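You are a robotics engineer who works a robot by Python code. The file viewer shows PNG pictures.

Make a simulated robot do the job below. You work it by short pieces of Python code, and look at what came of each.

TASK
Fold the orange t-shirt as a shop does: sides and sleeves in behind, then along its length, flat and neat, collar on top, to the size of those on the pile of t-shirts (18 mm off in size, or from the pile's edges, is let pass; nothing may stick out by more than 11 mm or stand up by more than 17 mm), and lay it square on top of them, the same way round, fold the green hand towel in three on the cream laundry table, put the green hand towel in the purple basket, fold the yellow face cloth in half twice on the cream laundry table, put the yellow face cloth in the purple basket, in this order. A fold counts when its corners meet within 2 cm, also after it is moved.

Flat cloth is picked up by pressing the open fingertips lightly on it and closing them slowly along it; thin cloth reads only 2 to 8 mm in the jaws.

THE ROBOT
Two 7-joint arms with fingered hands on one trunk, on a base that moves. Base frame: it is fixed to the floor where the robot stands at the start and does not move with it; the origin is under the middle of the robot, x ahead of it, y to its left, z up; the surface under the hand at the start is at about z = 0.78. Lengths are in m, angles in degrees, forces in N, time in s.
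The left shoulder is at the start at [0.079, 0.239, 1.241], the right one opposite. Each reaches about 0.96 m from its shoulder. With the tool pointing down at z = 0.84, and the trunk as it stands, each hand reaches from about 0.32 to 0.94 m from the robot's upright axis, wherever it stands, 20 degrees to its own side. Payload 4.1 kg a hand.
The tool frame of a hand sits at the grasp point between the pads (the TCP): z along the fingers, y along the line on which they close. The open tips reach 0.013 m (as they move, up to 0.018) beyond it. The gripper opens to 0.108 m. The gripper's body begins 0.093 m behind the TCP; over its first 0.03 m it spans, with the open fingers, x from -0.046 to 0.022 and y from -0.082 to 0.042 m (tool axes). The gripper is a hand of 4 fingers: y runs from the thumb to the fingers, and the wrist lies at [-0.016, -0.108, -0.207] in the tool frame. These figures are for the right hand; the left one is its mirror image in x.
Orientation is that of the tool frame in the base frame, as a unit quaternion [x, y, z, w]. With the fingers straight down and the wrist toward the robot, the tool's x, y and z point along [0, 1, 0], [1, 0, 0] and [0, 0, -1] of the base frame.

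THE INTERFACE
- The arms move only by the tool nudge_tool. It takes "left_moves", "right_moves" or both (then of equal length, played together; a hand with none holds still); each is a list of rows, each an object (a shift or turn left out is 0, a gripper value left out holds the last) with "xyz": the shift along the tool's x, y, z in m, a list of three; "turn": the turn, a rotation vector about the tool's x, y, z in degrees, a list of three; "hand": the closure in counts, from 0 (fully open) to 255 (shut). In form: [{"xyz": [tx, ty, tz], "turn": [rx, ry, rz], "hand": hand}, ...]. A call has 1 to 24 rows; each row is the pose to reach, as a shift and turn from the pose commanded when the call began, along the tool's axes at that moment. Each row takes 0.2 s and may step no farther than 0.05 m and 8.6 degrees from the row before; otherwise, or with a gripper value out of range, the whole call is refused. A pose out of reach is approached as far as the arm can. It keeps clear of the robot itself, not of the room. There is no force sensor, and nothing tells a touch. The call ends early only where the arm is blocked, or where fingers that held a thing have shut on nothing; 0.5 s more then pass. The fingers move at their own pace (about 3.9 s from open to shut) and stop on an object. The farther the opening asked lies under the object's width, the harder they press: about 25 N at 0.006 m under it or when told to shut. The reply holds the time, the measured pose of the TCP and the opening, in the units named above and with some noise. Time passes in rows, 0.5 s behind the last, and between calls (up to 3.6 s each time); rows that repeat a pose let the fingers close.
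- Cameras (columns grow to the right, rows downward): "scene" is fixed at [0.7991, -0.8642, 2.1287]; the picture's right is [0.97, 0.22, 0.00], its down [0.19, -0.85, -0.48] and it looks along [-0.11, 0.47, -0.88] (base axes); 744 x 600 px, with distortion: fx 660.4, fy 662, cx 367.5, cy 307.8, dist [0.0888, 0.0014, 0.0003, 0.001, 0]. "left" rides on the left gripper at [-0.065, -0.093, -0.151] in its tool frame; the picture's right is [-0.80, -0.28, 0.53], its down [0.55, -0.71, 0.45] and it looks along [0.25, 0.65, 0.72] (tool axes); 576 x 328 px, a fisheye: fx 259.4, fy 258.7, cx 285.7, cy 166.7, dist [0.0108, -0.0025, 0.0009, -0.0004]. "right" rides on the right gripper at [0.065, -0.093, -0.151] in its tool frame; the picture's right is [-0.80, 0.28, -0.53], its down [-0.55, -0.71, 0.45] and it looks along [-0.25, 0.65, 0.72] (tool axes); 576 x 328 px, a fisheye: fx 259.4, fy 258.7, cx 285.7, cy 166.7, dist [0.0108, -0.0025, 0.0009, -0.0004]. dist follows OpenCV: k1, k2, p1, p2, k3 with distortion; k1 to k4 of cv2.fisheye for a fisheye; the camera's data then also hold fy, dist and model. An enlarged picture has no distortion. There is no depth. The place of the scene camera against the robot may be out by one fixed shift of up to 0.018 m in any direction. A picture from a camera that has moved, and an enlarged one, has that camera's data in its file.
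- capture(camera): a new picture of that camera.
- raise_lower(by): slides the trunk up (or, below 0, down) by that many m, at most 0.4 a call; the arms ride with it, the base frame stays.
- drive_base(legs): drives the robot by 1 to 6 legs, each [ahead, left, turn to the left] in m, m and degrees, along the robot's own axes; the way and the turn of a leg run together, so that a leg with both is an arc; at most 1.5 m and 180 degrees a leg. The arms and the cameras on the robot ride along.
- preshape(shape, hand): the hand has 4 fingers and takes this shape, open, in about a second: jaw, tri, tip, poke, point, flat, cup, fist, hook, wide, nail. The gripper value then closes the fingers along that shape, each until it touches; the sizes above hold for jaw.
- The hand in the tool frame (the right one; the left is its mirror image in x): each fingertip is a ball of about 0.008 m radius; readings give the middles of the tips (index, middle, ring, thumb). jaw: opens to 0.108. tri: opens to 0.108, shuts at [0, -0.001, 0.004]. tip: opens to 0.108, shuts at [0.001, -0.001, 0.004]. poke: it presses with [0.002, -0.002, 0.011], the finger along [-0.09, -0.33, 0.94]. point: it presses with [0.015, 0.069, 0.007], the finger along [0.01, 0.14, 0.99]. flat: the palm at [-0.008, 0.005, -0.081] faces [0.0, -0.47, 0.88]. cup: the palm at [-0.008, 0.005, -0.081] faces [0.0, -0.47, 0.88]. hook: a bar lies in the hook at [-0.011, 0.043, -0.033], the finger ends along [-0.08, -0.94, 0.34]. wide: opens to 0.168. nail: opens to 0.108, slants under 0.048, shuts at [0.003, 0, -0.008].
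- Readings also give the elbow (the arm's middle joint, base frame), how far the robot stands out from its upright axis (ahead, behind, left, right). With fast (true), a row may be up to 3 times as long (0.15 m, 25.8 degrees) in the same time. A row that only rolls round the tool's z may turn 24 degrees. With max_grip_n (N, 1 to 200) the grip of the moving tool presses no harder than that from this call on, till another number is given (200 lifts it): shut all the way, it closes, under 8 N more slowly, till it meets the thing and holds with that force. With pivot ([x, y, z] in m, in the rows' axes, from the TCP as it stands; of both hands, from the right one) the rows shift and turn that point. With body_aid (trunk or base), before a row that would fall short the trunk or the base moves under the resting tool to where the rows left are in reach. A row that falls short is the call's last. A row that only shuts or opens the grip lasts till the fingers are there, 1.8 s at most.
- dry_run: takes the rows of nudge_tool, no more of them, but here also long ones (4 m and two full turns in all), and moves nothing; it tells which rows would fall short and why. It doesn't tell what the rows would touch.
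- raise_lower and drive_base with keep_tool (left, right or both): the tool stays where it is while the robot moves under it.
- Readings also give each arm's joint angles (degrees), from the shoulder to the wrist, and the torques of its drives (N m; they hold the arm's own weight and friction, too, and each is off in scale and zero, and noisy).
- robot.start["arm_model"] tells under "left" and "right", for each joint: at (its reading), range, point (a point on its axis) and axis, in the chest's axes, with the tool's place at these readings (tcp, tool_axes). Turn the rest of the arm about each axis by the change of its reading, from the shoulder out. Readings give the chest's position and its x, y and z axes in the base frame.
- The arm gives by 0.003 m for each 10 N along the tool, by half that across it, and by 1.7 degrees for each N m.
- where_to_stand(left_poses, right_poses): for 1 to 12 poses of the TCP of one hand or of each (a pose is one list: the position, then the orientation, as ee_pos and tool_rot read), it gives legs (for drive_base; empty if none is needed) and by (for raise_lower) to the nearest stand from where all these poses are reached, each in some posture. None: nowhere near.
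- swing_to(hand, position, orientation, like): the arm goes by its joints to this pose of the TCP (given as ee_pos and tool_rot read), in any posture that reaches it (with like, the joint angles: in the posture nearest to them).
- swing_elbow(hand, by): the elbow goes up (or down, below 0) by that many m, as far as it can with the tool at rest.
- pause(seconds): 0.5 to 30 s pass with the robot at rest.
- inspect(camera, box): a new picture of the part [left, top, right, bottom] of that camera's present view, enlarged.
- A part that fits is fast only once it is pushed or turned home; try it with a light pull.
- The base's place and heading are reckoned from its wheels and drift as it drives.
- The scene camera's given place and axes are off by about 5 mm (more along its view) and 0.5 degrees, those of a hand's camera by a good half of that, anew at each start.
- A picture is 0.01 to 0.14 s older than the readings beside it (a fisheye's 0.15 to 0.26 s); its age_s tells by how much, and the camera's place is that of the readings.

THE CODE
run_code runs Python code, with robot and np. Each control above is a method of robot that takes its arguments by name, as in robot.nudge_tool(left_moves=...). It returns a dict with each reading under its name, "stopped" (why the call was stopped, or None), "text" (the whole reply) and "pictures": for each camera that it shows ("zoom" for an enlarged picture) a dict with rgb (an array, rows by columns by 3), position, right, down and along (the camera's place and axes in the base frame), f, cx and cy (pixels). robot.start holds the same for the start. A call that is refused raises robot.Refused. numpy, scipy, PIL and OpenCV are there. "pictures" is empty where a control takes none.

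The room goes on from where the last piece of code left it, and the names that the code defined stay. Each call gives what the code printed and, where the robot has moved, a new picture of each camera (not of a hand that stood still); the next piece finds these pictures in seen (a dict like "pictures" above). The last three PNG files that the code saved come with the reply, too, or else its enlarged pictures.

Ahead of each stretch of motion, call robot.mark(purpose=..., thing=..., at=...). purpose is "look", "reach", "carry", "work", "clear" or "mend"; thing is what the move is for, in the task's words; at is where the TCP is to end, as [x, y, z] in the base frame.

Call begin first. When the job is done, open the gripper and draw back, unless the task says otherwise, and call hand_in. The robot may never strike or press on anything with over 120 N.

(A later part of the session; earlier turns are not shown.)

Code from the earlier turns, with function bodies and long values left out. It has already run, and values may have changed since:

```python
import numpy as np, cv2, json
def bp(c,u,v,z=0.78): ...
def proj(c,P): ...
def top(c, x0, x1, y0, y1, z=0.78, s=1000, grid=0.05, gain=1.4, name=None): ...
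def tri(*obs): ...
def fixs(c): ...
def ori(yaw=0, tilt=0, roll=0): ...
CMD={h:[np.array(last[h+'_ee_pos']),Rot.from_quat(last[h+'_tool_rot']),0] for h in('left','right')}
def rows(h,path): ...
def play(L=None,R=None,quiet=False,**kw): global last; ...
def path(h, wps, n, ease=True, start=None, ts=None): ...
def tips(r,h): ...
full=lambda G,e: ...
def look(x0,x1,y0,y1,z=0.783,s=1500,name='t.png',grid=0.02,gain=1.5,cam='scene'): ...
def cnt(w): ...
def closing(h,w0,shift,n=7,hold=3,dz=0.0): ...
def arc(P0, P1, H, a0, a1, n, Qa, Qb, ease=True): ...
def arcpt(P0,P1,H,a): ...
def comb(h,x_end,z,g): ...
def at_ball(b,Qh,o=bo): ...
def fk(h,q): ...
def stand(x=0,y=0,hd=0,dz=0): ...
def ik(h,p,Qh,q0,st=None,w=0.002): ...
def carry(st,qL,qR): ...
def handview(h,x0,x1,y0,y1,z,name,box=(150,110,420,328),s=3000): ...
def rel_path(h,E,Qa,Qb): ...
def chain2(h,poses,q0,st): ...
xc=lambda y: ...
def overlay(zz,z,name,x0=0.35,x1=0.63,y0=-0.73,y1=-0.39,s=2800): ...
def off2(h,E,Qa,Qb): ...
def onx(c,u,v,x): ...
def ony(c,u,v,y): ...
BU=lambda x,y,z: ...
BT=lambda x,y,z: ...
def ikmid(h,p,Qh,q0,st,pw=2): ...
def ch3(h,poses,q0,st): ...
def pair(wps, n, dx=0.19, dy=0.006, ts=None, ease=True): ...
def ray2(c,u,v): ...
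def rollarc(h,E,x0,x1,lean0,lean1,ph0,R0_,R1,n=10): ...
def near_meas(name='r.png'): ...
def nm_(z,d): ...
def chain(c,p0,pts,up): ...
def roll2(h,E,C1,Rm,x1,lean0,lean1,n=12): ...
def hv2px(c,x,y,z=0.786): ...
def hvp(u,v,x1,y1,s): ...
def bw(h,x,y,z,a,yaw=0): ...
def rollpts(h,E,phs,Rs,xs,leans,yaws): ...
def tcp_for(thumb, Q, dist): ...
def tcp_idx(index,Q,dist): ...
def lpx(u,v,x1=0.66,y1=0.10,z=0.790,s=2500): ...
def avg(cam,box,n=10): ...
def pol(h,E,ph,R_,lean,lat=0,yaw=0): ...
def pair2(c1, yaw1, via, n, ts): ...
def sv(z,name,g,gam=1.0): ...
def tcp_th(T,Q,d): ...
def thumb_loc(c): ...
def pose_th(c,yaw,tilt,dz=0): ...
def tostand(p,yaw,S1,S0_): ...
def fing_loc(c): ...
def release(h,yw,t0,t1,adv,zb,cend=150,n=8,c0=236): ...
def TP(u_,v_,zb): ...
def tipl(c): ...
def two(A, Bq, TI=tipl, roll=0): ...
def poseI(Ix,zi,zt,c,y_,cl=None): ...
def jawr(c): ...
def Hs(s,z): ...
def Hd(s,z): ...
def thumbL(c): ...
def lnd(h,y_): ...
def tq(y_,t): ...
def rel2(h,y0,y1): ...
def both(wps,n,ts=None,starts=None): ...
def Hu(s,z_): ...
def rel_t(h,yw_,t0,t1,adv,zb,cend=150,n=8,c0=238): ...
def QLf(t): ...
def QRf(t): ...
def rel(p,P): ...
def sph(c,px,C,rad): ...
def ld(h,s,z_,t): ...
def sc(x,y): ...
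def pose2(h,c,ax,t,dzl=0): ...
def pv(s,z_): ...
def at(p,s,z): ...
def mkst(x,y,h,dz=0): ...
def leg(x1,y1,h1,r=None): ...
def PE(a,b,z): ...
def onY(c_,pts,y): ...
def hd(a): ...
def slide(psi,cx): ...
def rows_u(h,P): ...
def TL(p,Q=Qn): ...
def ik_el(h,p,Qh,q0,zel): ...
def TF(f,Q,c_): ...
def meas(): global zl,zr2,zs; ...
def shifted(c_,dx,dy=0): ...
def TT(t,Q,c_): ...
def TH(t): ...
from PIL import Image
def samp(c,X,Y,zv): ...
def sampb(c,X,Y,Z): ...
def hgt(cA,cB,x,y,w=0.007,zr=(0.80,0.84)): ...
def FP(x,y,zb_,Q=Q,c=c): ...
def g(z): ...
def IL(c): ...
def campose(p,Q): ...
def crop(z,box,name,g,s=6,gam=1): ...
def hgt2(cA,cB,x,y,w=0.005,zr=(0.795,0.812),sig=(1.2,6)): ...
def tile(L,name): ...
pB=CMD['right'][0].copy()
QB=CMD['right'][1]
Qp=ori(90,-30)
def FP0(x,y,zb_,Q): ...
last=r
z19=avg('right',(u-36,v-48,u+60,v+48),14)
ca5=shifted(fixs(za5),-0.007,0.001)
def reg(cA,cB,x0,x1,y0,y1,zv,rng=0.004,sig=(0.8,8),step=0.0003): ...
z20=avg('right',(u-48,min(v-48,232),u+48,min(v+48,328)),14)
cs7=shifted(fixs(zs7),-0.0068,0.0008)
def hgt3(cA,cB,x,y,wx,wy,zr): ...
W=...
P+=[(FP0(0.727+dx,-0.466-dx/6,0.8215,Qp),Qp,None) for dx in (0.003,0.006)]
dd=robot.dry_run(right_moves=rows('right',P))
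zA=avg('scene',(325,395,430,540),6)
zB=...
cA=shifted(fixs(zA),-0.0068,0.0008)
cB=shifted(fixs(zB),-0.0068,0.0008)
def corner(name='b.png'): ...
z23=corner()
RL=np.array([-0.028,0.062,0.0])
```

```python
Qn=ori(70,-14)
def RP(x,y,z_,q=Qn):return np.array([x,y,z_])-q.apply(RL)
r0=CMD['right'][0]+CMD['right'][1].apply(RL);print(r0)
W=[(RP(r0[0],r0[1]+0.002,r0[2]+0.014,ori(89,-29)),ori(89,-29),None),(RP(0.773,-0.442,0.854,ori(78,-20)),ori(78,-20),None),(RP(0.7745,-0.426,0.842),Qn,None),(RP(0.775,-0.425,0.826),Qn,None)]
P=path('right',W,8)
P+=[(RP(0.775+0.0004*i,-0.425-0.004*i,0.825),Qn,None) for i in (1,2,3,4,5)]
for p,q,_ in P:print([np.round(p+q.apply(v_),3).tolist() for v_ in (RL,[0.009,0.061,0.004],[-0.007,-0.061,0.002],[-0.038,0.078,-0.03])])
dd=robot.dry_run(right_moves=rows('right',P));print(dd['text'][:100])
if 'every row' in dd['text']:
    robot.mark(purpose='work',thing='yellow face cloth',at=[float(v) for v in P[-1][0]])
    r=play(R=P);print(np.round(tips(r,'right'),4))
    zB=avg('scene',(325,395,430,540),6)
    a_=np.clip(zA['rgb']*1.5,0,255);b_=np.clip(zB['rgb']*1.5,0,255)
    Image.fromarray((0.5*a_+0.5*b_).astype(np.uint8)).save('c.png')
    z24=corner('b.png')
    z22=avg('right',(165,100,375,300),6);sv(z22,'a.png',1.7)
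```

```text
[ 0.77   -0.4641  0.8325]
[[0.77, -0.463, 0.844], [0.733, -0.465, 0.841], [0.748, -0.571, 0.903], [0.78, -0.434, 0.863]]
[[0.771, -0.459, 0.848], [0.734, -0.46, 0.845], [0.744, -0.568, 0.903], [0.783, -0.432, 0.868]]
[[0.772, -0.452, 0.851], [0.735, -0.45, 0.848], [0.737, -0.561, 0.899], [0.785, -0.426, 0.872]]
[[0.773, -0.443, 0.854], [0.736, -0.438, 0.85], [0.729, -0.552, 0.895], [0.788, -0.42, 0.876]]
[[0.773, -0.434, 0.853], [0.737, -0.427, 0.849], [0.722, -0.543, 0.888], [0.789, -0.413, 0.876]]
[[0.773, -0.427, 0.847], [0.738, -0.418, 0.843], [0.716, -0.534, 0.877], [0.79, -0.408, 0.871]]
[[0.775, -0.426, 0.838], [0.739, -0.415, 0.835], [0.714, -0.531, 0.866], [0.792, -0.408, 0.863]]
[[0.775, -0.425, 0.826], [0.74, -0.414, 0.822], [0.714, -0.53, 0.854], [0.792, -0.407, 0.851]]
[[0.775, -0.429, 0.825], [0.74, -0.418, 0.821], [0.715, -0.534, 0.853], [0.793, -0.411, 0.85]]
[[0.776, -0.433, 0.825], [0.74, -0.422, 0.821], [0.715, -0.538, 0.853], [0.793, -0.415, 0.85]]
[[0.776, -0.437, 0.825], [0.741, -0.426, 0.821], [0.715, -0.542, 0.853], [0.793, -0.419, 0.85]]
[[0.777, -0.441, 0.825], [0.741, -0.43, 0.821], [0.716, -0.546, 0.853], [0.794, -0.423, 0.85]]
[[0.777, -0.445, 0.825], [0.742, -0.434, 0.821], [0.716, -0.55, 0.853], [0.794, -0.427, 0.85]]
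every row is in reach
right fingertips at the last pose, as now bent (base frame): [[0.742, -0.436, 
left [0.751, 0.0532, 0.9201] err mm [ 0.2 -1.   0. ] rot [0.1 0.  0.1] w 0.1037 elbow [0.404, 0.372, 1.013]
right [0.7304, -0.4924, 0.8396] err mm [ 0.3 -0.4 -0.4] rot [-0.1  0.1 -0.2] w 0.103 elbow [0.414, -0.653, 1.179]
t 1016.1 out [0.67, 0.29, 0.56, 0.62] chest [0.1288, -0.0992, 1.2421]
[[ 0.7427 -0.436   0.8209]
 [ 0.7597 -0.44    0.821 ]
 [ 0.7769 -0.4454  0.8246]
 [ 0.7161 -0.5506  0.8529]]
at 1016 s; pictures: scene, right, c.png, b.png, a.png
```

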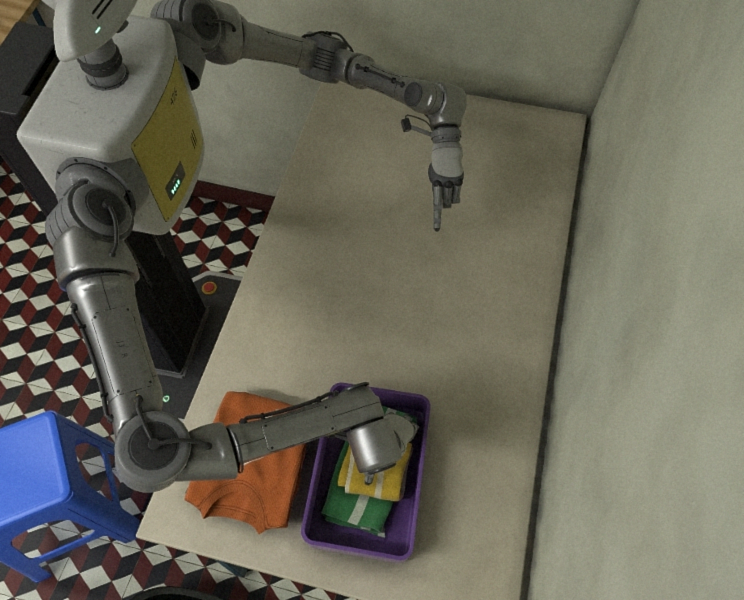

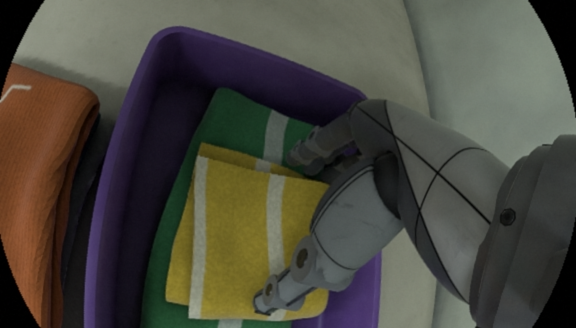

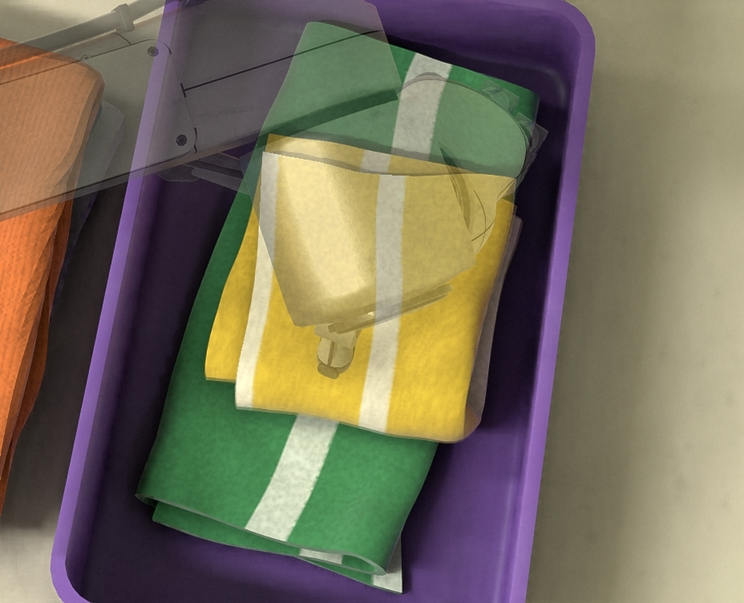

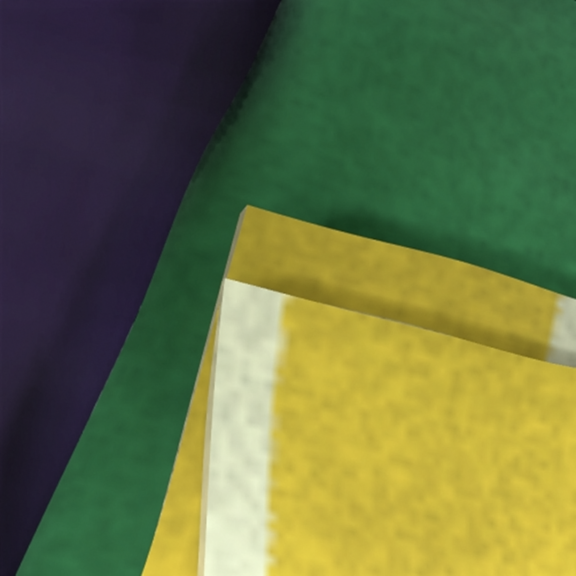

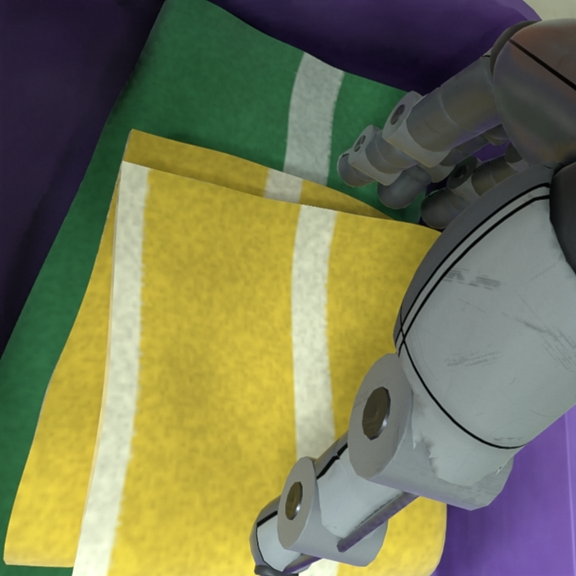

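```python
print('before',np.round(bp(z23,290.5,200,0.8191),4),np.round(bp(z23,255,241,0.8255),4))
print('now',np.round(bp(z24,247.5,205,0.8191),4),np.round(bp(z24,225,278.5,0.8255),4))
print('towel',reg(z23,z24,0.662,0.685,-0.425,-0.405,0.8025,rng=0.003))
sv(zB,'a.png',1.5)
sv(avg('scene',(380,430,425,510),8),'b.png',1.6)
```

```text
before [ 0.6629 -0.4413  0.8191] [ 0.6625 -0.4525  0.8255]
now [ 0.6642 -0.444   0.8191] [ 0.6631 -0.4575  0.8255]
towel [0.717, 0.8, -3.0]
at 1016 s; pictures: a.png, b.png
```

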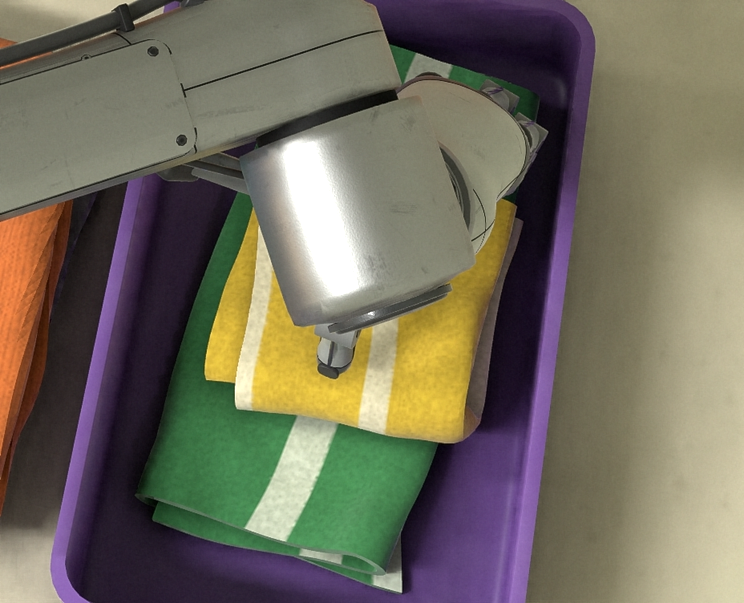

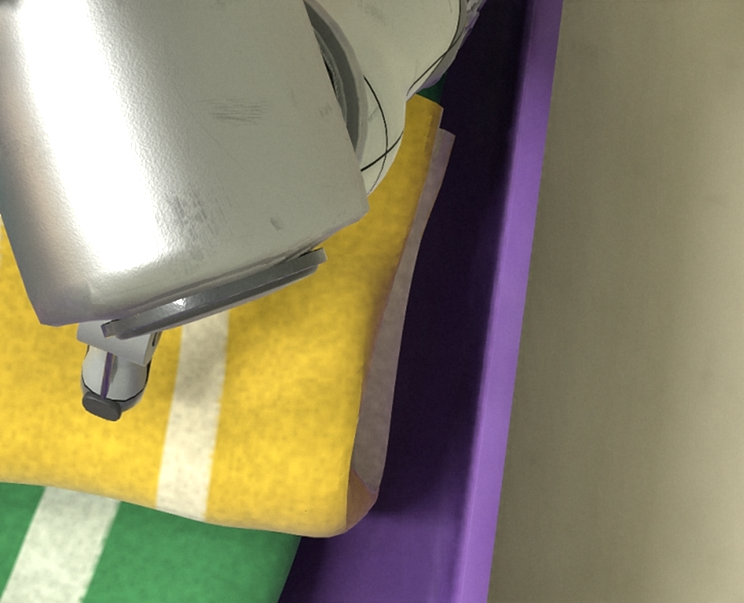

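```python
P=[(RP(0.776,-0.437,0.826),Qn,None),(RP(0.774,-0.429,0.834),Qn,None)]
W=[(RP(0.772,-0.424,0.86),ori(71,-16),None),(RP(0.77,-0.39,0.893,ori(77,-30)),ori(77,-30),None),(RP(0.765,-0.32,0.892,ori(84,-46)),ori(84,-46),None),(pB,QB,None)]
P+=path('right',W,11,start=[P[-1][0],Qn,0])
for p,q,_ in P:print([np.round(p+q.apply(v_),3).tolist() for v_ in (RL,[0.009,0.061,0.004],[-0.038,0.078,-0.03])])
dd=robot.dry_run(right_moves=rows('right',P));print(dd['text'][:100])
if 'every row' in dd['text']:
    robot.mark(purpose='clear',thing='yellow face cloth',at=[float(v) for v in pB])
    r=play(R=P)
    z=robot.capture(camera='right')['pictures']['right'];uv=proj(z,[[0.664,-0.447,0.815]])
    u,v=uv[0];z25=avg('right',(u-36,v-48,u+60,v+48),14)
    crop(z25,(205,220,365,335),'c.png',1.7,gam=0.7)
    za6=avg('scene',(315,395,435,545),10);sv(za6,'a.png',1.5)
    u,v=proj(z,[[0.755,-0.46,0.83]])[0];z26=avg('right',(u-48,min(v-48,232),u+48,min(v+48,328)),10);sv(z26,'b.png',1.6)
    ca6=shifted(fixs(za6),-0.007,0.001)
    print('rim hand',reg(z19,z25,0.605,0.64,-0.39,-0.362,0.854))
    print('towel scene end',reg(ca5,ca6,0.665,0.70,-0.40,-0.37,0.805,sig=(1.5,10)))
    print('b2 hand',reg(z19,z25,0.657,0.685,-0.477,-0.455,0.825,rng=0.006))
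    print('b2 scene',reg(ca5,ca6,0.657,0.685,-0.477,-0.452,0.825,rng=0.006))
```

```text
[[0.776, -0.437, 0.826], [0.741, -0.426, 0.822], [0.793, -0.419, 0.851]]
[[0.774, -0.429, 0.834], [0.739, -0.418, 0.83], [0.791, -0.411, 0.859]]
[[0.772, -0.426, 0.85], [0.736, -0.416, 0.847], [0.789, -0.407, 0.875]]
[[0.77, -0.42, 0.866], [0.734, -0.41, 0.863], [0.787, -0.399, 0.89]]
[[0.77, -0.409, 0.882], [0.734, -0.401, 0.878], [0.787, -0.386, 0.903]]
[[0.77, -0.393, 0.892], [0.734, -0.387, 0.889], [0.787, -0.368, 0.911]]
[[0.769, -0.373, 0.895], [0.732, -0.369, 0.892], [0.784, -0.346, 0.91]]
[[0.767, -0.348, 0.895], [0.73, -0.346, 0.892], [0.782, -0.318, 0.907]]
[[0.765, -0.322, 0.892], [0.728, -0.321, 0.89], [0.779, -0.291, 0.902]]
[[0.763, -0.298, 0.888], [0.726, -0.298, 0.886], [0.776, -0.265, 0.895]]
[[0.761, -0.275, 0.88], [0.724, -0.277, 0.878], [0.773, -0.242, 0.885]]
[[0.759, -0.256, 0.871], [0.721, -0.259, 0.869], [0.77, -0.223, 0.875]]
[[0.757, -0.242, 0.863], [0.72, -0.245, 0.862], [0.767, -0.208, 0.866]]
every row is in reach
right fingertips at the last pose, as now bent (base frame): [[0.721, -0.246, 
left [0.751, 0.0544, 0.9199] err mm [ 0.2  0.2 -0.2] rot [0. 0. 0.] w 0.1037 elbow [0.404, 0.373, 1.012]
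right [0.7278, -0.2761, 0.9142] err mm [-0.2 -1.1 -0.8] rot [-0.2  0.   0.1] w 0.103 elbow [0.574, -0.453, 1.196]
t 1019.9 out [0.67, 0.29, 0.56, 0.42] chest [0.1293, -0.0977, 1.2409]
rim hand [0.992, -0.6, -1.2]
towel scene end [0.997, 0.0, 0.0]
b2 hand [0.97, -0.4, -3.0]
b2 scene [0.967, 0.2, -1.4]
at 1020 s; pictures: scene, right, c.png, a.png, b.png
```

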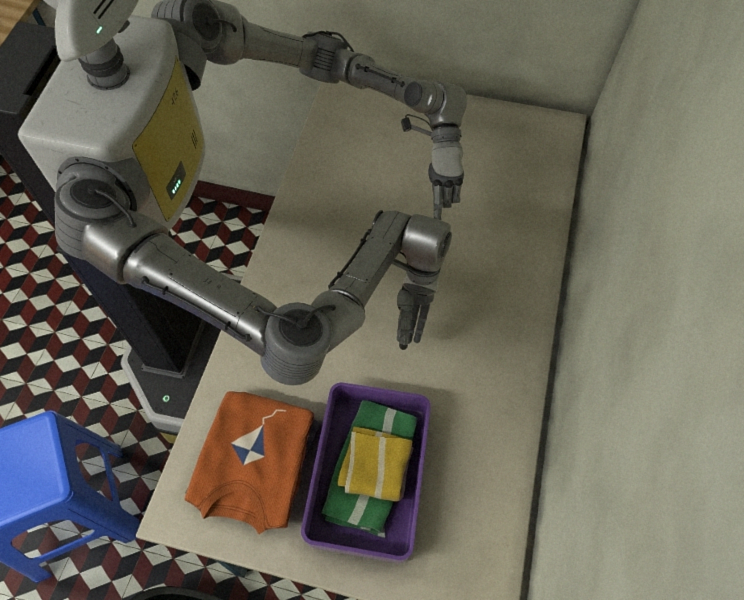

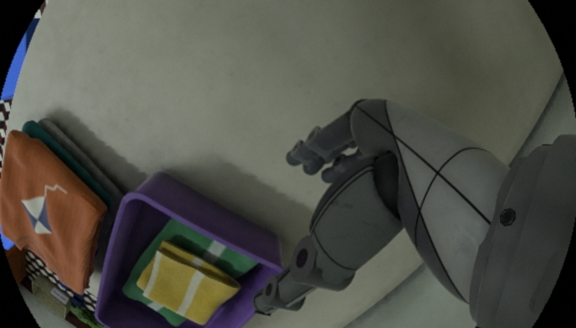

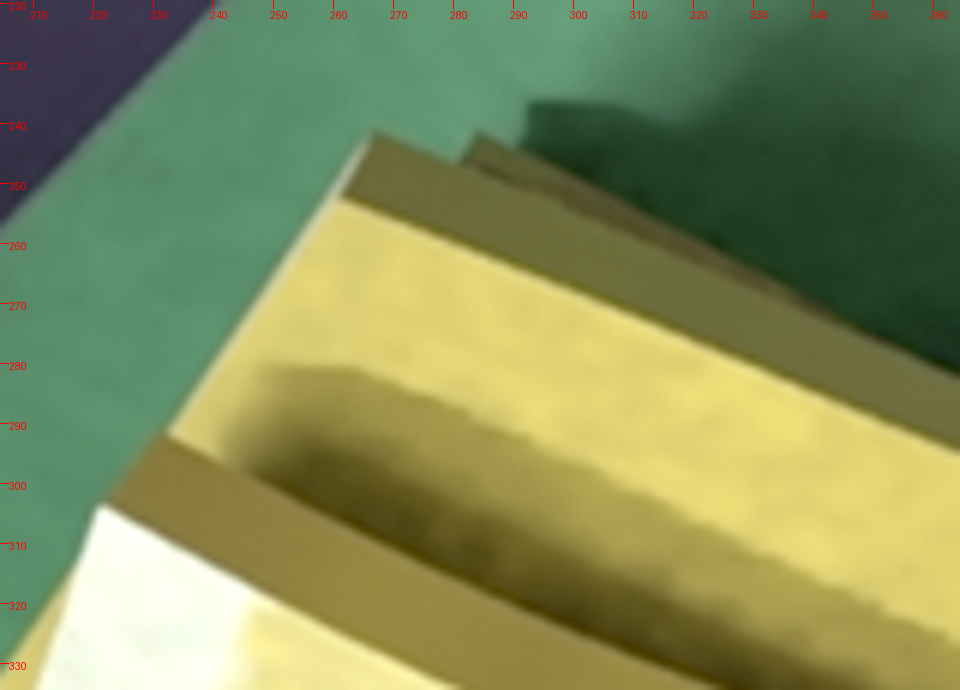

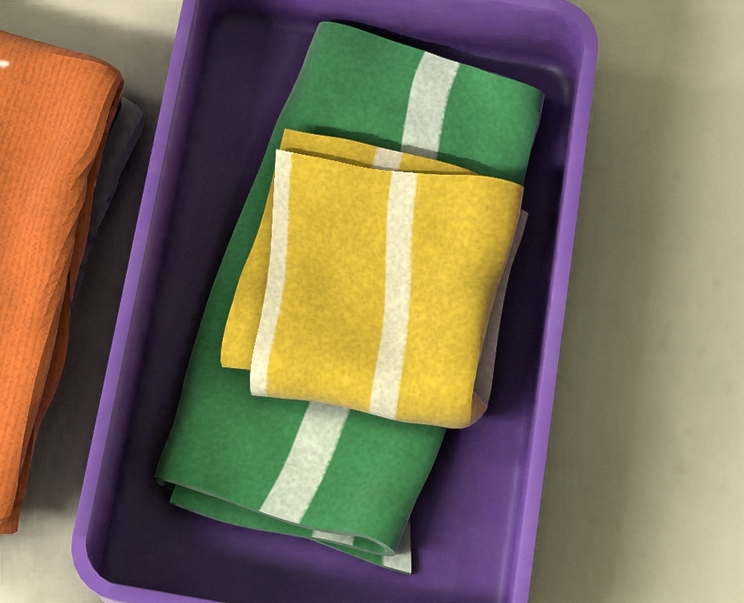

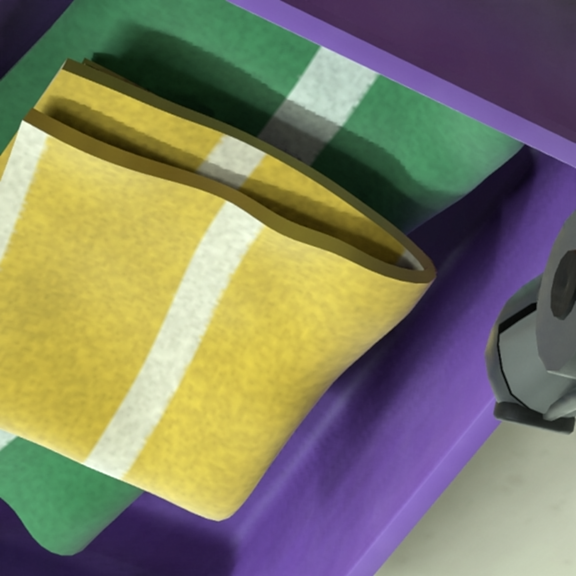

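```python
zs9=avg('scene',(335,420,415,505),12);cs9=shifted(fixs(zs9),-0.0068,0.0008)
top(cs9,0.63,0.80,-0.60,-0.42,z=0.81,s=4500,grid=0.02,gain=1.5,name='a.png')
top(cs9,0.63,0.80,-0.60,-0.42,z=0.826,s=4500,grid=0.02,gain=1.5,name='b.png')
for y in (-0.475,-0.495,-0.515):
    print(y,[(x,hgt3(cs9,z26,x,y,0.006,0.006,(0.812,0.845))[:2]) for x in (0.72,0.735,0.75)])
```

```text
-0.475 [(0.72, [0.8848, 0.8168]), (0.735, [0.8652, 0.8174]), (0.75, [0.6569, 0.8246])]
-0.495 [(0.72, [0.7398, 0.8126]), (0.735, [0.8662, 0.812]), (0.75, [0.3444, 0.8255])]
-0.515 [(0.72, [0.4126, 0.8216]), (0.735, [0.5228, 0.8123]), (0.75, [0.3661, 0.812])]
at 1020 s; pictures: a.png, b.png
```

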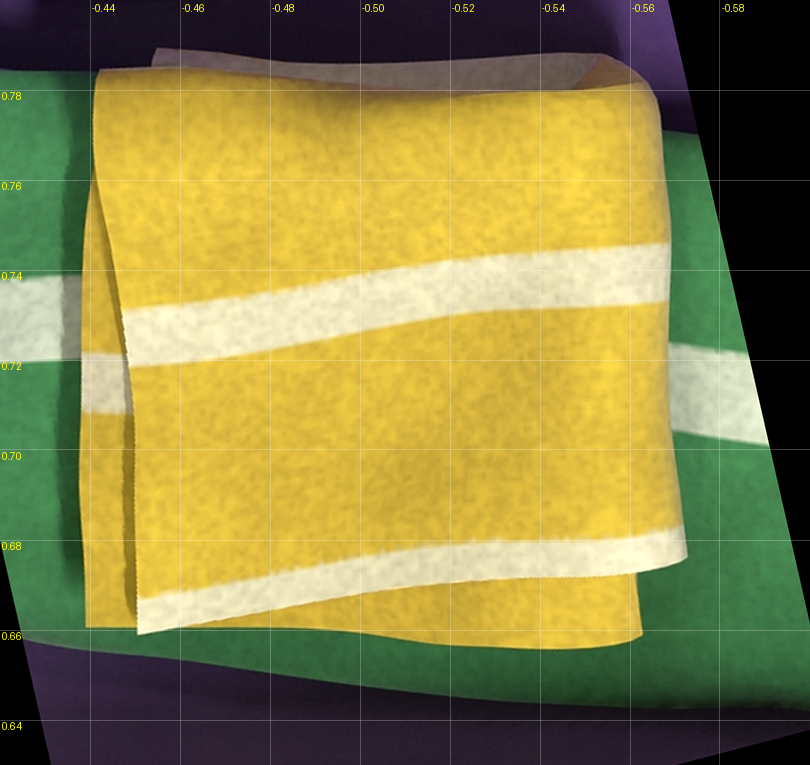

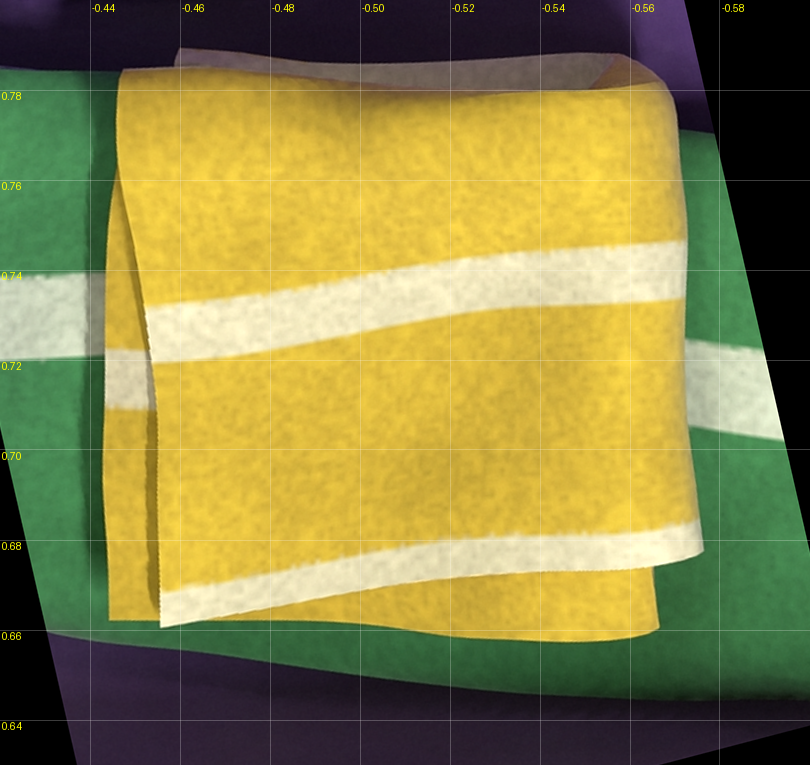

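```python
c0=74
tp=np.array([0.6605,-0.517,0.8087])
def PT(q,c_,dz=0):return tp+[0,0,dz]-q.apply(thumb_loc(c_))
Qx=ori(21,8.5)
print('index',PT(Qx,c0)+Qx.apply(IL(c0)),'ring',PT(Qx,c0)+Qx.apply(fing_loc(c0)+[-0.028,0,-0.004]))
W=[(np.array([0.722,-0.36,0.94]),ori(70,-36),25),(np.array([0.712,-0.45,0.915]),ori(42,-10),60),(PT(ori(23,7),c0,0.045)+[0,0.004,0],ori(23,7),c0),(PT(Qx,c0,0.022),Qx,c0)]
P=path('right',W,17)
P+=[(PT(Qx,c0,dz),Qx,c0) for dz in (0.012,0.004,0)]
for c_,cl,yw_,t_ in ((66,68,20.7,8.3),(58,60,20.3,8.1),(50,52,19.9,7.9),(50,50,19.8,7.8)):
    q=ori(yw_,t_);P.append((PT(q,cl),q,c_))
for p,q,c_ in P:
    print(np.round(p,3),round(c_),'i',np.round(p+q.apply(IL(c_)),4),'t',np.round(p+q.apply(thumb_loc(c_)),4),'k',np.round(p+q.apply([-0.038,0.072,-0.035]),3))
dd=robot.dry_run(right_moves=rows('right',P));print(dd['text'][:200])
```

```text
index [ 0.7403 -0.4717  0.8205] ring [ 0.7531 -0.5065  0.8245]
[ 0.727 -0.285  0.92 ] 3 i [ 0.7205 -0.2526  0.8682] t [ 0.7321 -0.3215  0.9681] k [ 0.769 -0.217  0.882]
[ 0.727 -0.297  0.925] 6 i [ 0.7217 -0.2623  0.8758] t [ 0.7292 -0.3357  0.9711] k [ 0.772 -0.229  0.891]
[ 0.726 -0.311  0.931] 10 i [ 0.7231 -0.274   0.8841] t [ 0.7255 -0.352   0.9736] k [ 0.775 -0.244  0.901]
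[ 0.725 -0.327  0.936] 15 i [ 0.7248 -0.2873  0.8921] t [ 0.7213 -0.3698  0.9748] k [ 0.778 -0.261  0.911]
[ 0.723 -0.344  0.939] 20 i [ 0.7265 -0.302   0.8991] t [ 0.7166 -0.3883  0.9741] k [ 0.782 -0.28   0.92 ]
[ 0.722 -0.361  0.94 ] 25 i [ 0.7284 -0.3179  0.9043] t [ 0.7115 -0.4071  0.9708] k [ 0.785 -0.301  0.927]
[ 0.72  -0.38   0.939] 32 i [ 0.7321 -0.336   0.9072] t [ 0.7044 -0.4254  0.9646] k [ 0.789 -0.325  0.933]
[ 0.718 -0.399  0.935] 39 i [ 0.7353 -0.3554  0.9082] t [ 0.6976 -0.4434  0.9558] k [ 0.793 -0.35   0.936]
[ 0.717 -0.418  0.929] 46 i [ 0.7379 -0.3752  0.9075] t [ 0.6911 -0.4601  0.9452] k [ 0.795 -0.377  0.938]
[ 0.714 -0.435  0.922] 53 i [ 0.7399 -0.3942  0.9055] t [ 0.685  -0.4745  0.9335] k [ 0.795 -0.402  0.938]
[ 0.712 -0.45   0.915] 60 i [ 0.741  -0.4114  0.9027] t [ 0.6796 -0.486   0.9215] k [ 0.795 -0.426  0.937]
[ 0.709 -0.462  0.906] 64 i [ 0.741  -0.4267  0.8971] t [ 0.6735 -0.4953  0.9084] k [ 0.791 -0.447  0.934]
[ 0.705 -0.473  0.894] 67 i [ 0.7398 -0.4405  0.8884] t [ 0.6677 -0.5028  0.8927] k [ 0.787 -0.466  0.927]
[ 0.702 -0.482  0.88 ] 70 i [ 0.7388 -0.4523  0.878 ] t [ 0.6632 -0.5084  0.8759] k [ 0.782 -0.482  0.919]
[ 0.7   -0.489  0.867] 73 i [ 0.7387 -0.4617  0.8673] t [ 0.6608 -0.512   0.8597] k [ 0.778 -0.495  0.909]
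[ 0.7   -0.494  0.853] 74 i [ 0.7394 -0.468   0.8553] t [ 0.6604 -0.5149  0.8449] k [ 0.777 -0.504  0.897]
[ 0.701 -0.496  0.84 ] 74 i [ 0.7403 -0.4717  0.8425] t [ 0.6605 -0.517   0.8307] k [ 0.776 -0.508  0.885]
[ 0.701 -0.496  0.83 ] 74 i [ 0.7403 -0.4717  0.8325] t [ 0.6605 -0.517   0.8207] k [ 0.776 -0.508  0.875]
[ 0.701 -0.496  0.822] 74 i [ 0.7403 -0.4717  0.8245] t [ 0.6605 -0.517   0.8127] k [ 0.776 -0.508  0.867]
[ 0.701 -0.496  0.818] 74 i [ 0.7403 -0.4717  0.8205] t [ 0.6605 -0.517   0.8087] k [ 0.776 -0.508  0.863]
[ 0.702 -0.496  0.818] 66 i [ 0.7432 -0.4709  0.8206] t [ 0.6601 -0.5172  0.8086] k [ 0.777 -0.508  0.863]
[ 0.704 -0.496  0.818] 58 i [ 0.7466 -0.4701  0.8207] t [ 0.6601 -0.5172  0.8087] k [ 0.779 -0.508  0.863]
[ 0.705 -0.495  0.818] 50 i [ 0.7499 -0.4694  0.8208] t [ 0.6601 -0.5172  0.8087] k [ 0.781 -0.508  0.862]
[ 0.706 -0.495  0.818] 50 i [ 0.7504 -0.4693  0.8207] t [ 0.6605 -0.517   0.8087] k [ 0.781 -0.508  0.862]
every row is in reach
right fingertips at the last pose, as now bent (base frame): [[0.76, -0.468, 0.822], [0.767, -0.484, 0.822], [0.773, -0.5, 0.826], [0.651, -0.522, 0.808]]
at 1020 s; pictures: scene
```

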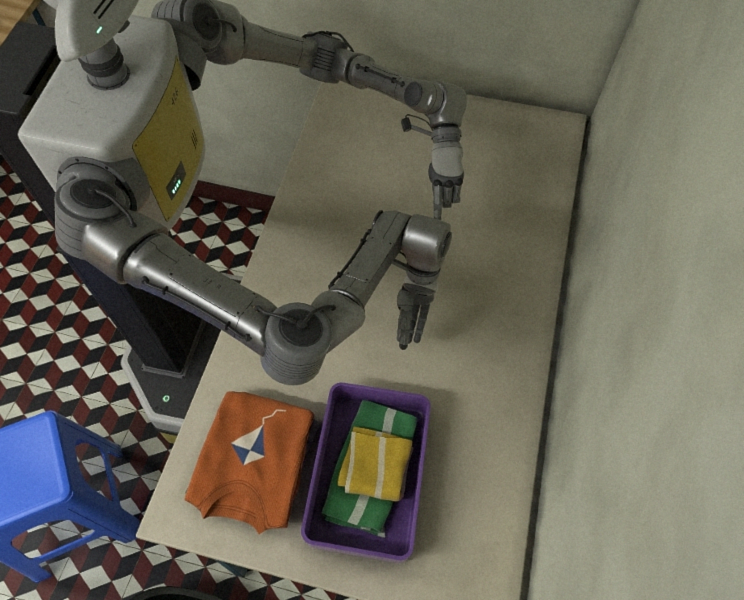

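```python
robot.mark(purpose='work',thing='yellow face cloth',at=[float(v) for v in P[-1][0]])
r=play(R=P[:17],quiet=True)
def corner2(name,g=1.9):
    z=robot.capture(camera='right')['pictures']['right'];u,v=proj(z,[[0.664,-0.456,0.815]])[0]
    zz=avg('right',(u-48,v-48,u+48,v+48),12);sv(zz,name,g);print(np.round(z['position'],3));return zz
z27=corner2('a.png')
r=play(R=P[17:]);print(np.round(tips(r,'right'),4))
z28=corner2('b.png')
z29=avg('right',(120,90,380,328),6);sv(z29,'c.png',1.8)
```

```text
[ 0.571 -0.477  0.976]
left [0.7509, 0.0532, 0.9201] err mm [ 0.1 -1.   0. ] rot [0.1 0.  0.1] w 0.1037 elbow [0.405, 0.372, 1.012]
right [0.706, -0.4952, 0.8186] err mm [ 0.3 -0.3  0.8] rot [ 0. -0. -0.] w 0.0861 elbow [0.284, -0.69, 1.113]
t 1026.2 out [0.67, 0.29, 0.56, 0.67] chest [0.1276, -0.0992, 1.2412]
[[ 0.7499 -0.4712  0.8204]
 [ 0.7564 -0.4882  0.8212]
 [ 0.7597 -0.5049  0.8253]
 [ 0.666  -0.5156  0.809 ]]
[ 0.578 -0.473  0.955]
at 1027 s; pictures: scene, right, a.png, b.png, c.png
```

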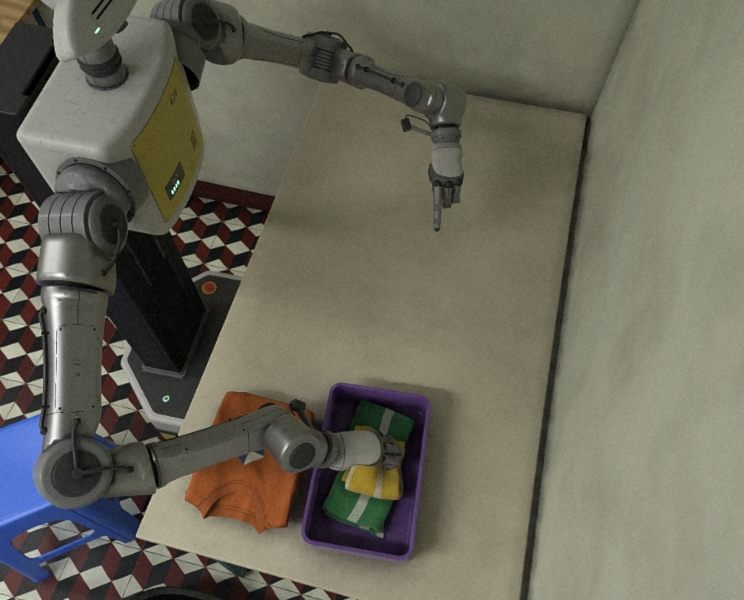

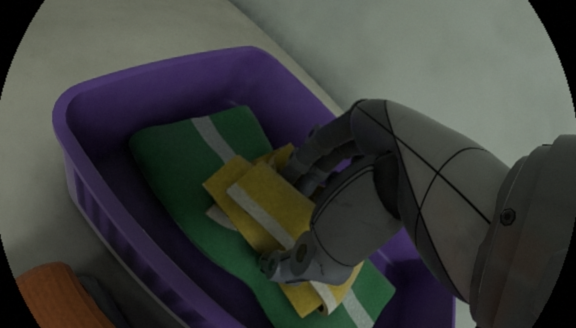

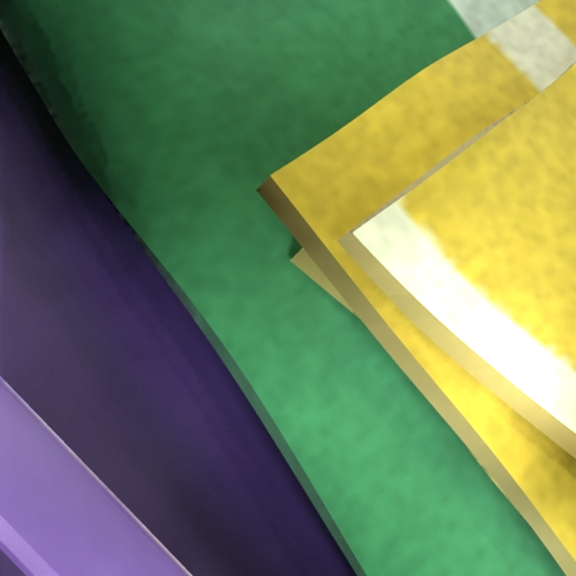

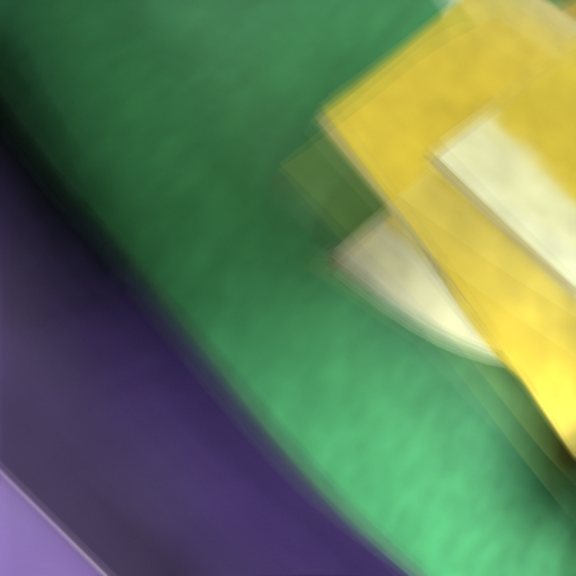

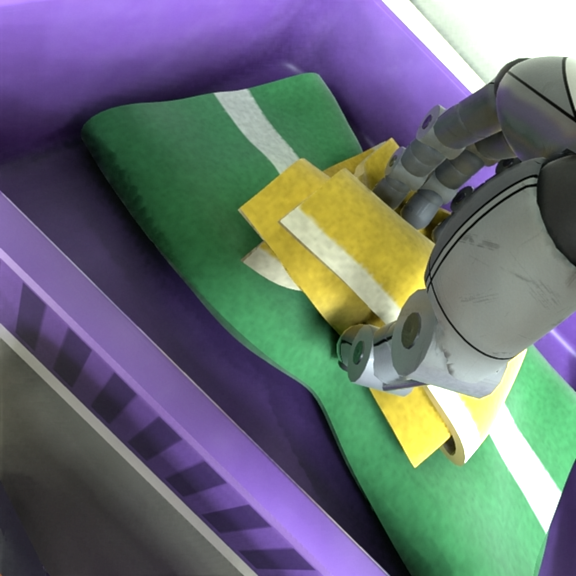

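```python
print(last['text'][:1800])
z=robot.capture(camera='right');print({k:v for k,v in z.items() if k not in('pictures',)})
z30=avg('right',(150,110,370,328),4);sv(z30,'a.png',1.8)
sv(avg('scene',(315,395,435,545),4),'b.png',1.5)
```

```text
clock: 1026.2
left_ee_pos: [0.7509, 0.0532, 0.9201]
left_tool_rot: [0.969, 0.131, 0.025, 0.206]
left_grip_width: 0.1037
left_shape: point
left_fingertips: [[-0.015, 0.067, 0.0], [0.0096, -0.0084, -0.0588], [0.0274, -0.0106, -0.0681], [-0.0107, 0.0347, -0.0289]]
left_joint angles: [29.7, 42.7, -22.8, 103.4, 91.7, -60.6, -41.5]
left_joint torques: [19.4, 11.56, 7.5, 4.56, 0.07, 0.9, 0.01]
left_elbow: [0.405, 0.372, 1.012]
right_ee_pos: [0.706, -0.4952, 0.8186]
right_tool_rot: [0.574, 0.816, 0.056, 0.039]
right_grip_width: 0.0861
right_shape: jaw
right_fingertips: [[0.0078, 0.0492, 0.005], [-0.0105, 0.0497, 0.0042], [-0.0273, 0.0477, -0.0002], [-0.0057, -0.0454, 0.0034]]
right_joint angles: [15.6, 71.5, -46.4, 109.8, 32.1, -28.9, 40.4]
right_joint torques: [14.42, 16.53, 10.78, 2.3, -0.33, 0.48, -0.03]
right_elbow: [0.284, -0.69, 1.113]
right joints allow a turn about the tool's z of: [110.0, -20.0]
trunk travel left (down, up): [-0.749, 0.191]
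robot x, y, heading: [0.1208, -0.094, -0.5]
stands out: [0.67, 0.29, 0.56, 0.67]
chest position: [0.1276, -0.0992, 1.2412]
chest axes: [[1.0, -0.0024, -0.0031], [0.0024, 1.0, 0.0005], [0.0031, -0.0005, 1.0]]
{'stopped': None, 'text': 'taken', 'taken': ''}
at 1027 s; pictures: a.png, b.png
```

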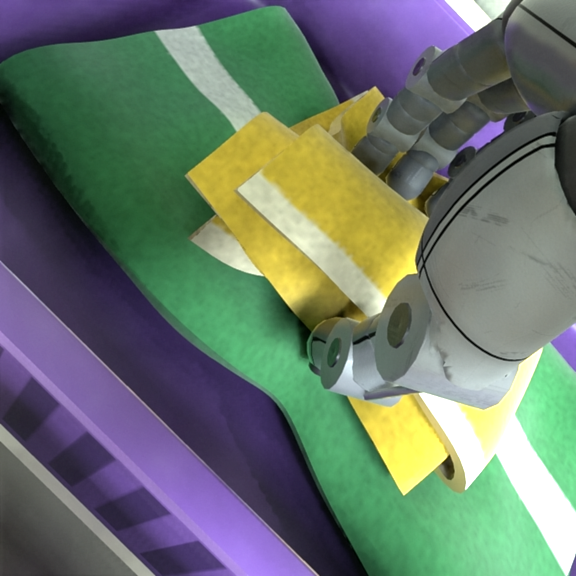

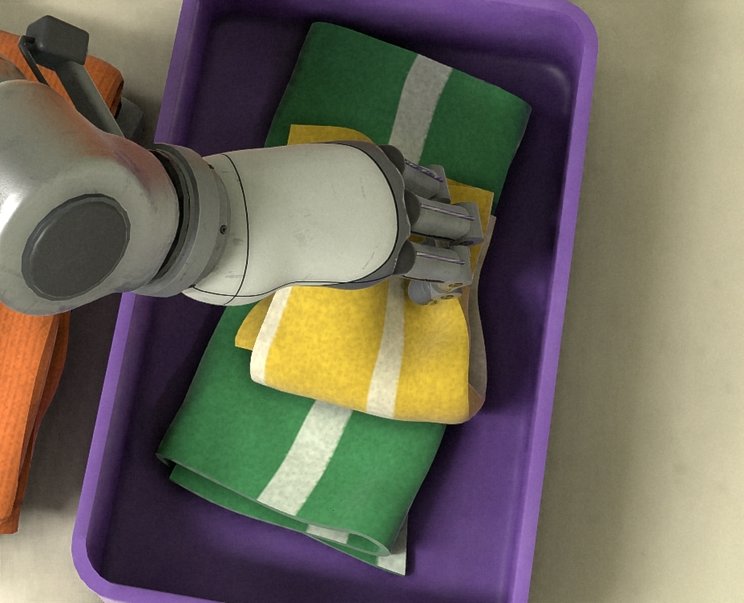

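```python
dd=robot.dry_run(right_moves=[{'xyz':[0,0,0]}]);print(dd['text'])
print(CMD['right'])
print(rows('right',[(CMD['right'][0],CMD['right'][1],50)]))
print([x[2] for x in P])
```

```text
every row is in reach
right fingertips at the last pose, as now bent (base frame): [[0.737, -0.476, 0.818], [0.743, -0.493, 0.819], [0.745, -0.51, 0.822], [0.675, -0.51, 0.81]]
[array([ 0.7057, -0.4949,  0.8178]), Rotation.from_matrix(array([[-0.3387,  0.9322,  0.1277],
                            [ 0.9409,  0.3356,  0.046 ],
                            [-0.    ,  0.1357, -0.9907]])), 50]
[{'xyz': [0.0, 0.0, 0.0], 'turn': [0.0, 0.0, 0.0], 'hand': 50}]
[np.float64(2.7351031824714602), np.float64(6.198488277435321), np.float64(10.293051029892595), np.float64(14.921687184844297), np.float64(19.98729248729144), np.float64(25.470002491456388), np.float64(32.229001458622655), np.float64(39.1623012587531), np.float64(46.15370133653826), np.float64(53.08700113666872), np.float64(59.84600010383498), np.float64(63.60046814673721), np.float64(67.05684792444504), np.float64(70.21507353602472), np.float64(73.00888850011444), np.float64(74.0), np.float64(74.0), 74, 74, 74, 66, 58, 50, 50]
at 1027 s; pictures: scene
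```

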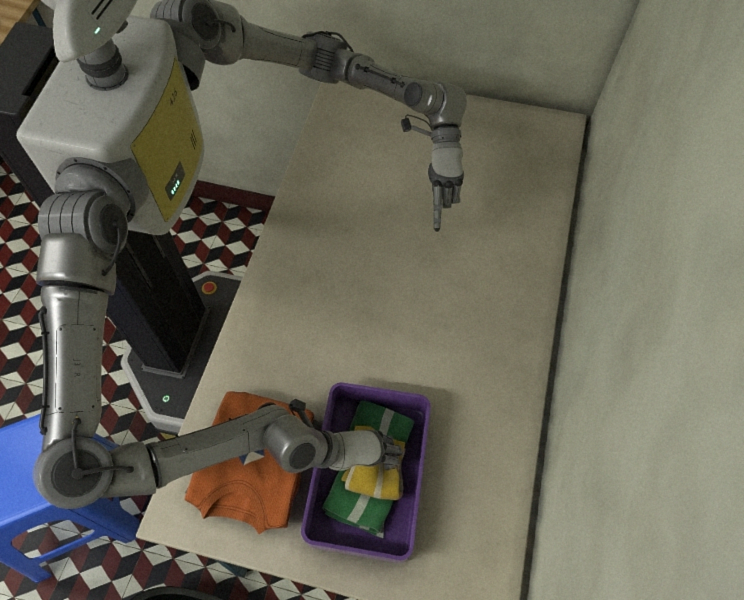

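```python
robot.mark(purpose='mend',thing='yellow face cloth',at=[0.706,-0.495,0.818])
r=play(R=[(CMD['right'][0].copy(),CMD['right'][1],62)],max_grip_n=1)
print(np.round(tips(r,'right'),4))
z31=avg('right',(150,110,370,328),3);sv(z31,'a.png',1.8)
sv(avg('scene',(315,395,435,545),3),'b.png',1.5)
print(robot.dry_run(right_moves=[{'xyz':[0,0,0]}])['text'])
```

```text
left [0.7509, 0.0532, 0.9201] err mm [ 0.1 -1.   0. ] rot [0.1 0.  0.1] w 0.1037 elbow [0.405, 0.372, 1.012]
right [0.7062, -0.4951, 0.8184] err mm [ 0.5 -0.2  0.6] rot [ 0.1 -0.2 -0. ] w 0.0774 elbow [0.284, -0.689, 1.113]
t 1029.2 out [0.67, 0.29, 0.56, 0.67] chest [0.1279, -0.0992, 1.2412]
[[ 0.7476 -0.4725  0.8213]
 [ 0.7546 -0.4885  0.8205]
 [ 0.7542 -0.5069  0.8247]
 [ 0.6646 -0.5154  0.8086]]
every row is in reach
right fingertips at the last pose, as now bent (base frame): [[0.747, -0.472, 0.82], [0.754, -0.489, 0.82], [0.754, -0.507, 0.824], [0.664, -0.516, 0.809]]
at 1029 s; pictures: scene, right, a.png, b.png
```

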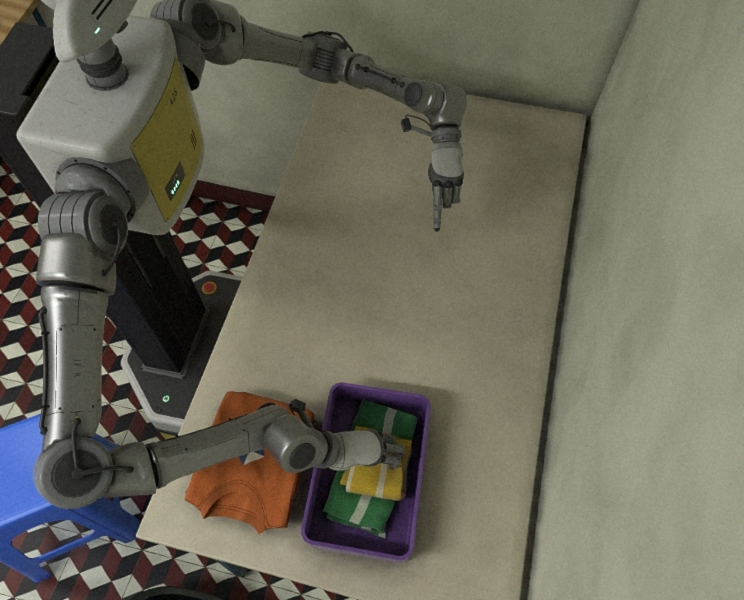

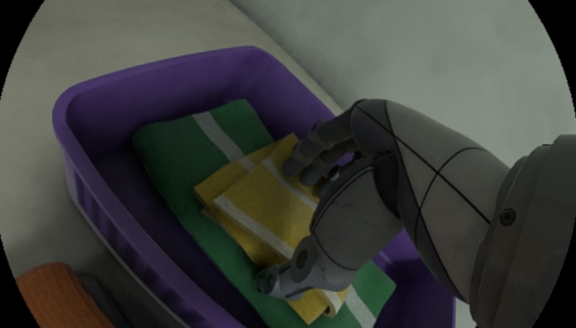

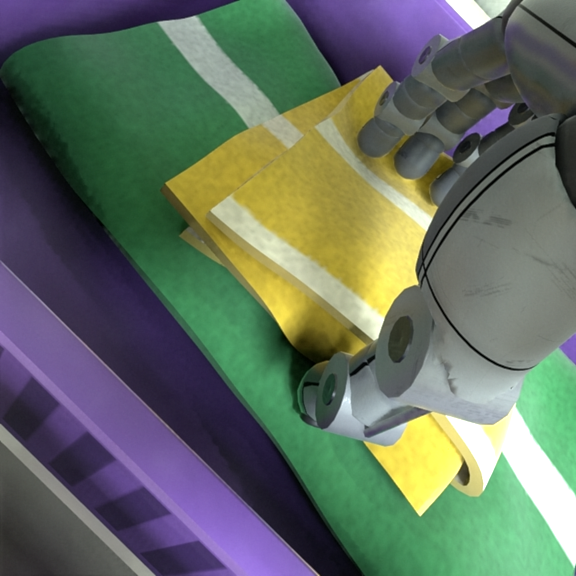

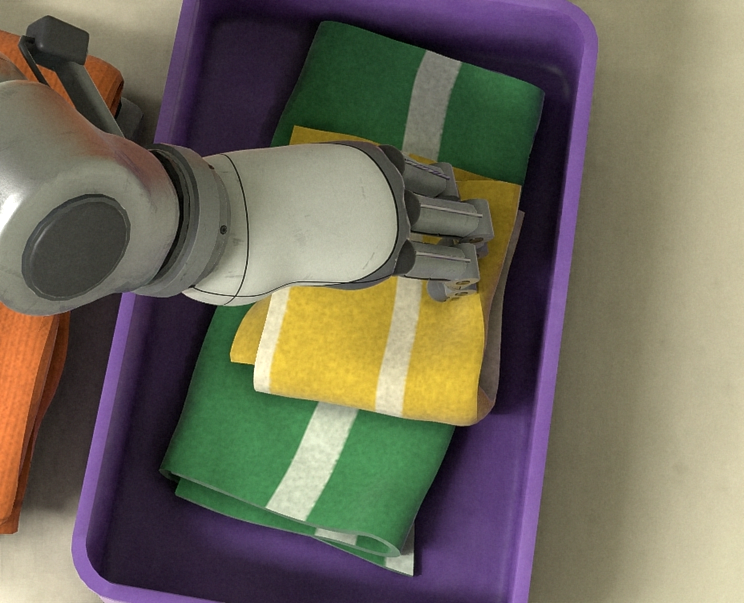

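```python
z32=corner2('a.png')
print('before',np.round(bp(z27,291,258,0.8022),4),np.round(bp(z27,271,176,0.8191),4),np.round(bp(z27,353,234,0.8255),4))
print(robot.dry_run(right_moves=[{'xyz':[0,0,0]}])['text'])
```

```text
[ 0.578 -0.473  0.955]
before [ 0.6679 -0.451   0.8022] [ 0.6641 -0.4429  0.8191] [ 0.6635 -0.4567  0.8255]
every row is in reach
right fingertips at the last pose, as now bent (base frame): [[0.747, -0.472, 0.82], [0.754, -0.489, 0.82], [0.754, -0.507, 0.824], [0.664, -0.516, 0.809]]
at 1029 s; pictures: scene, a.png
```

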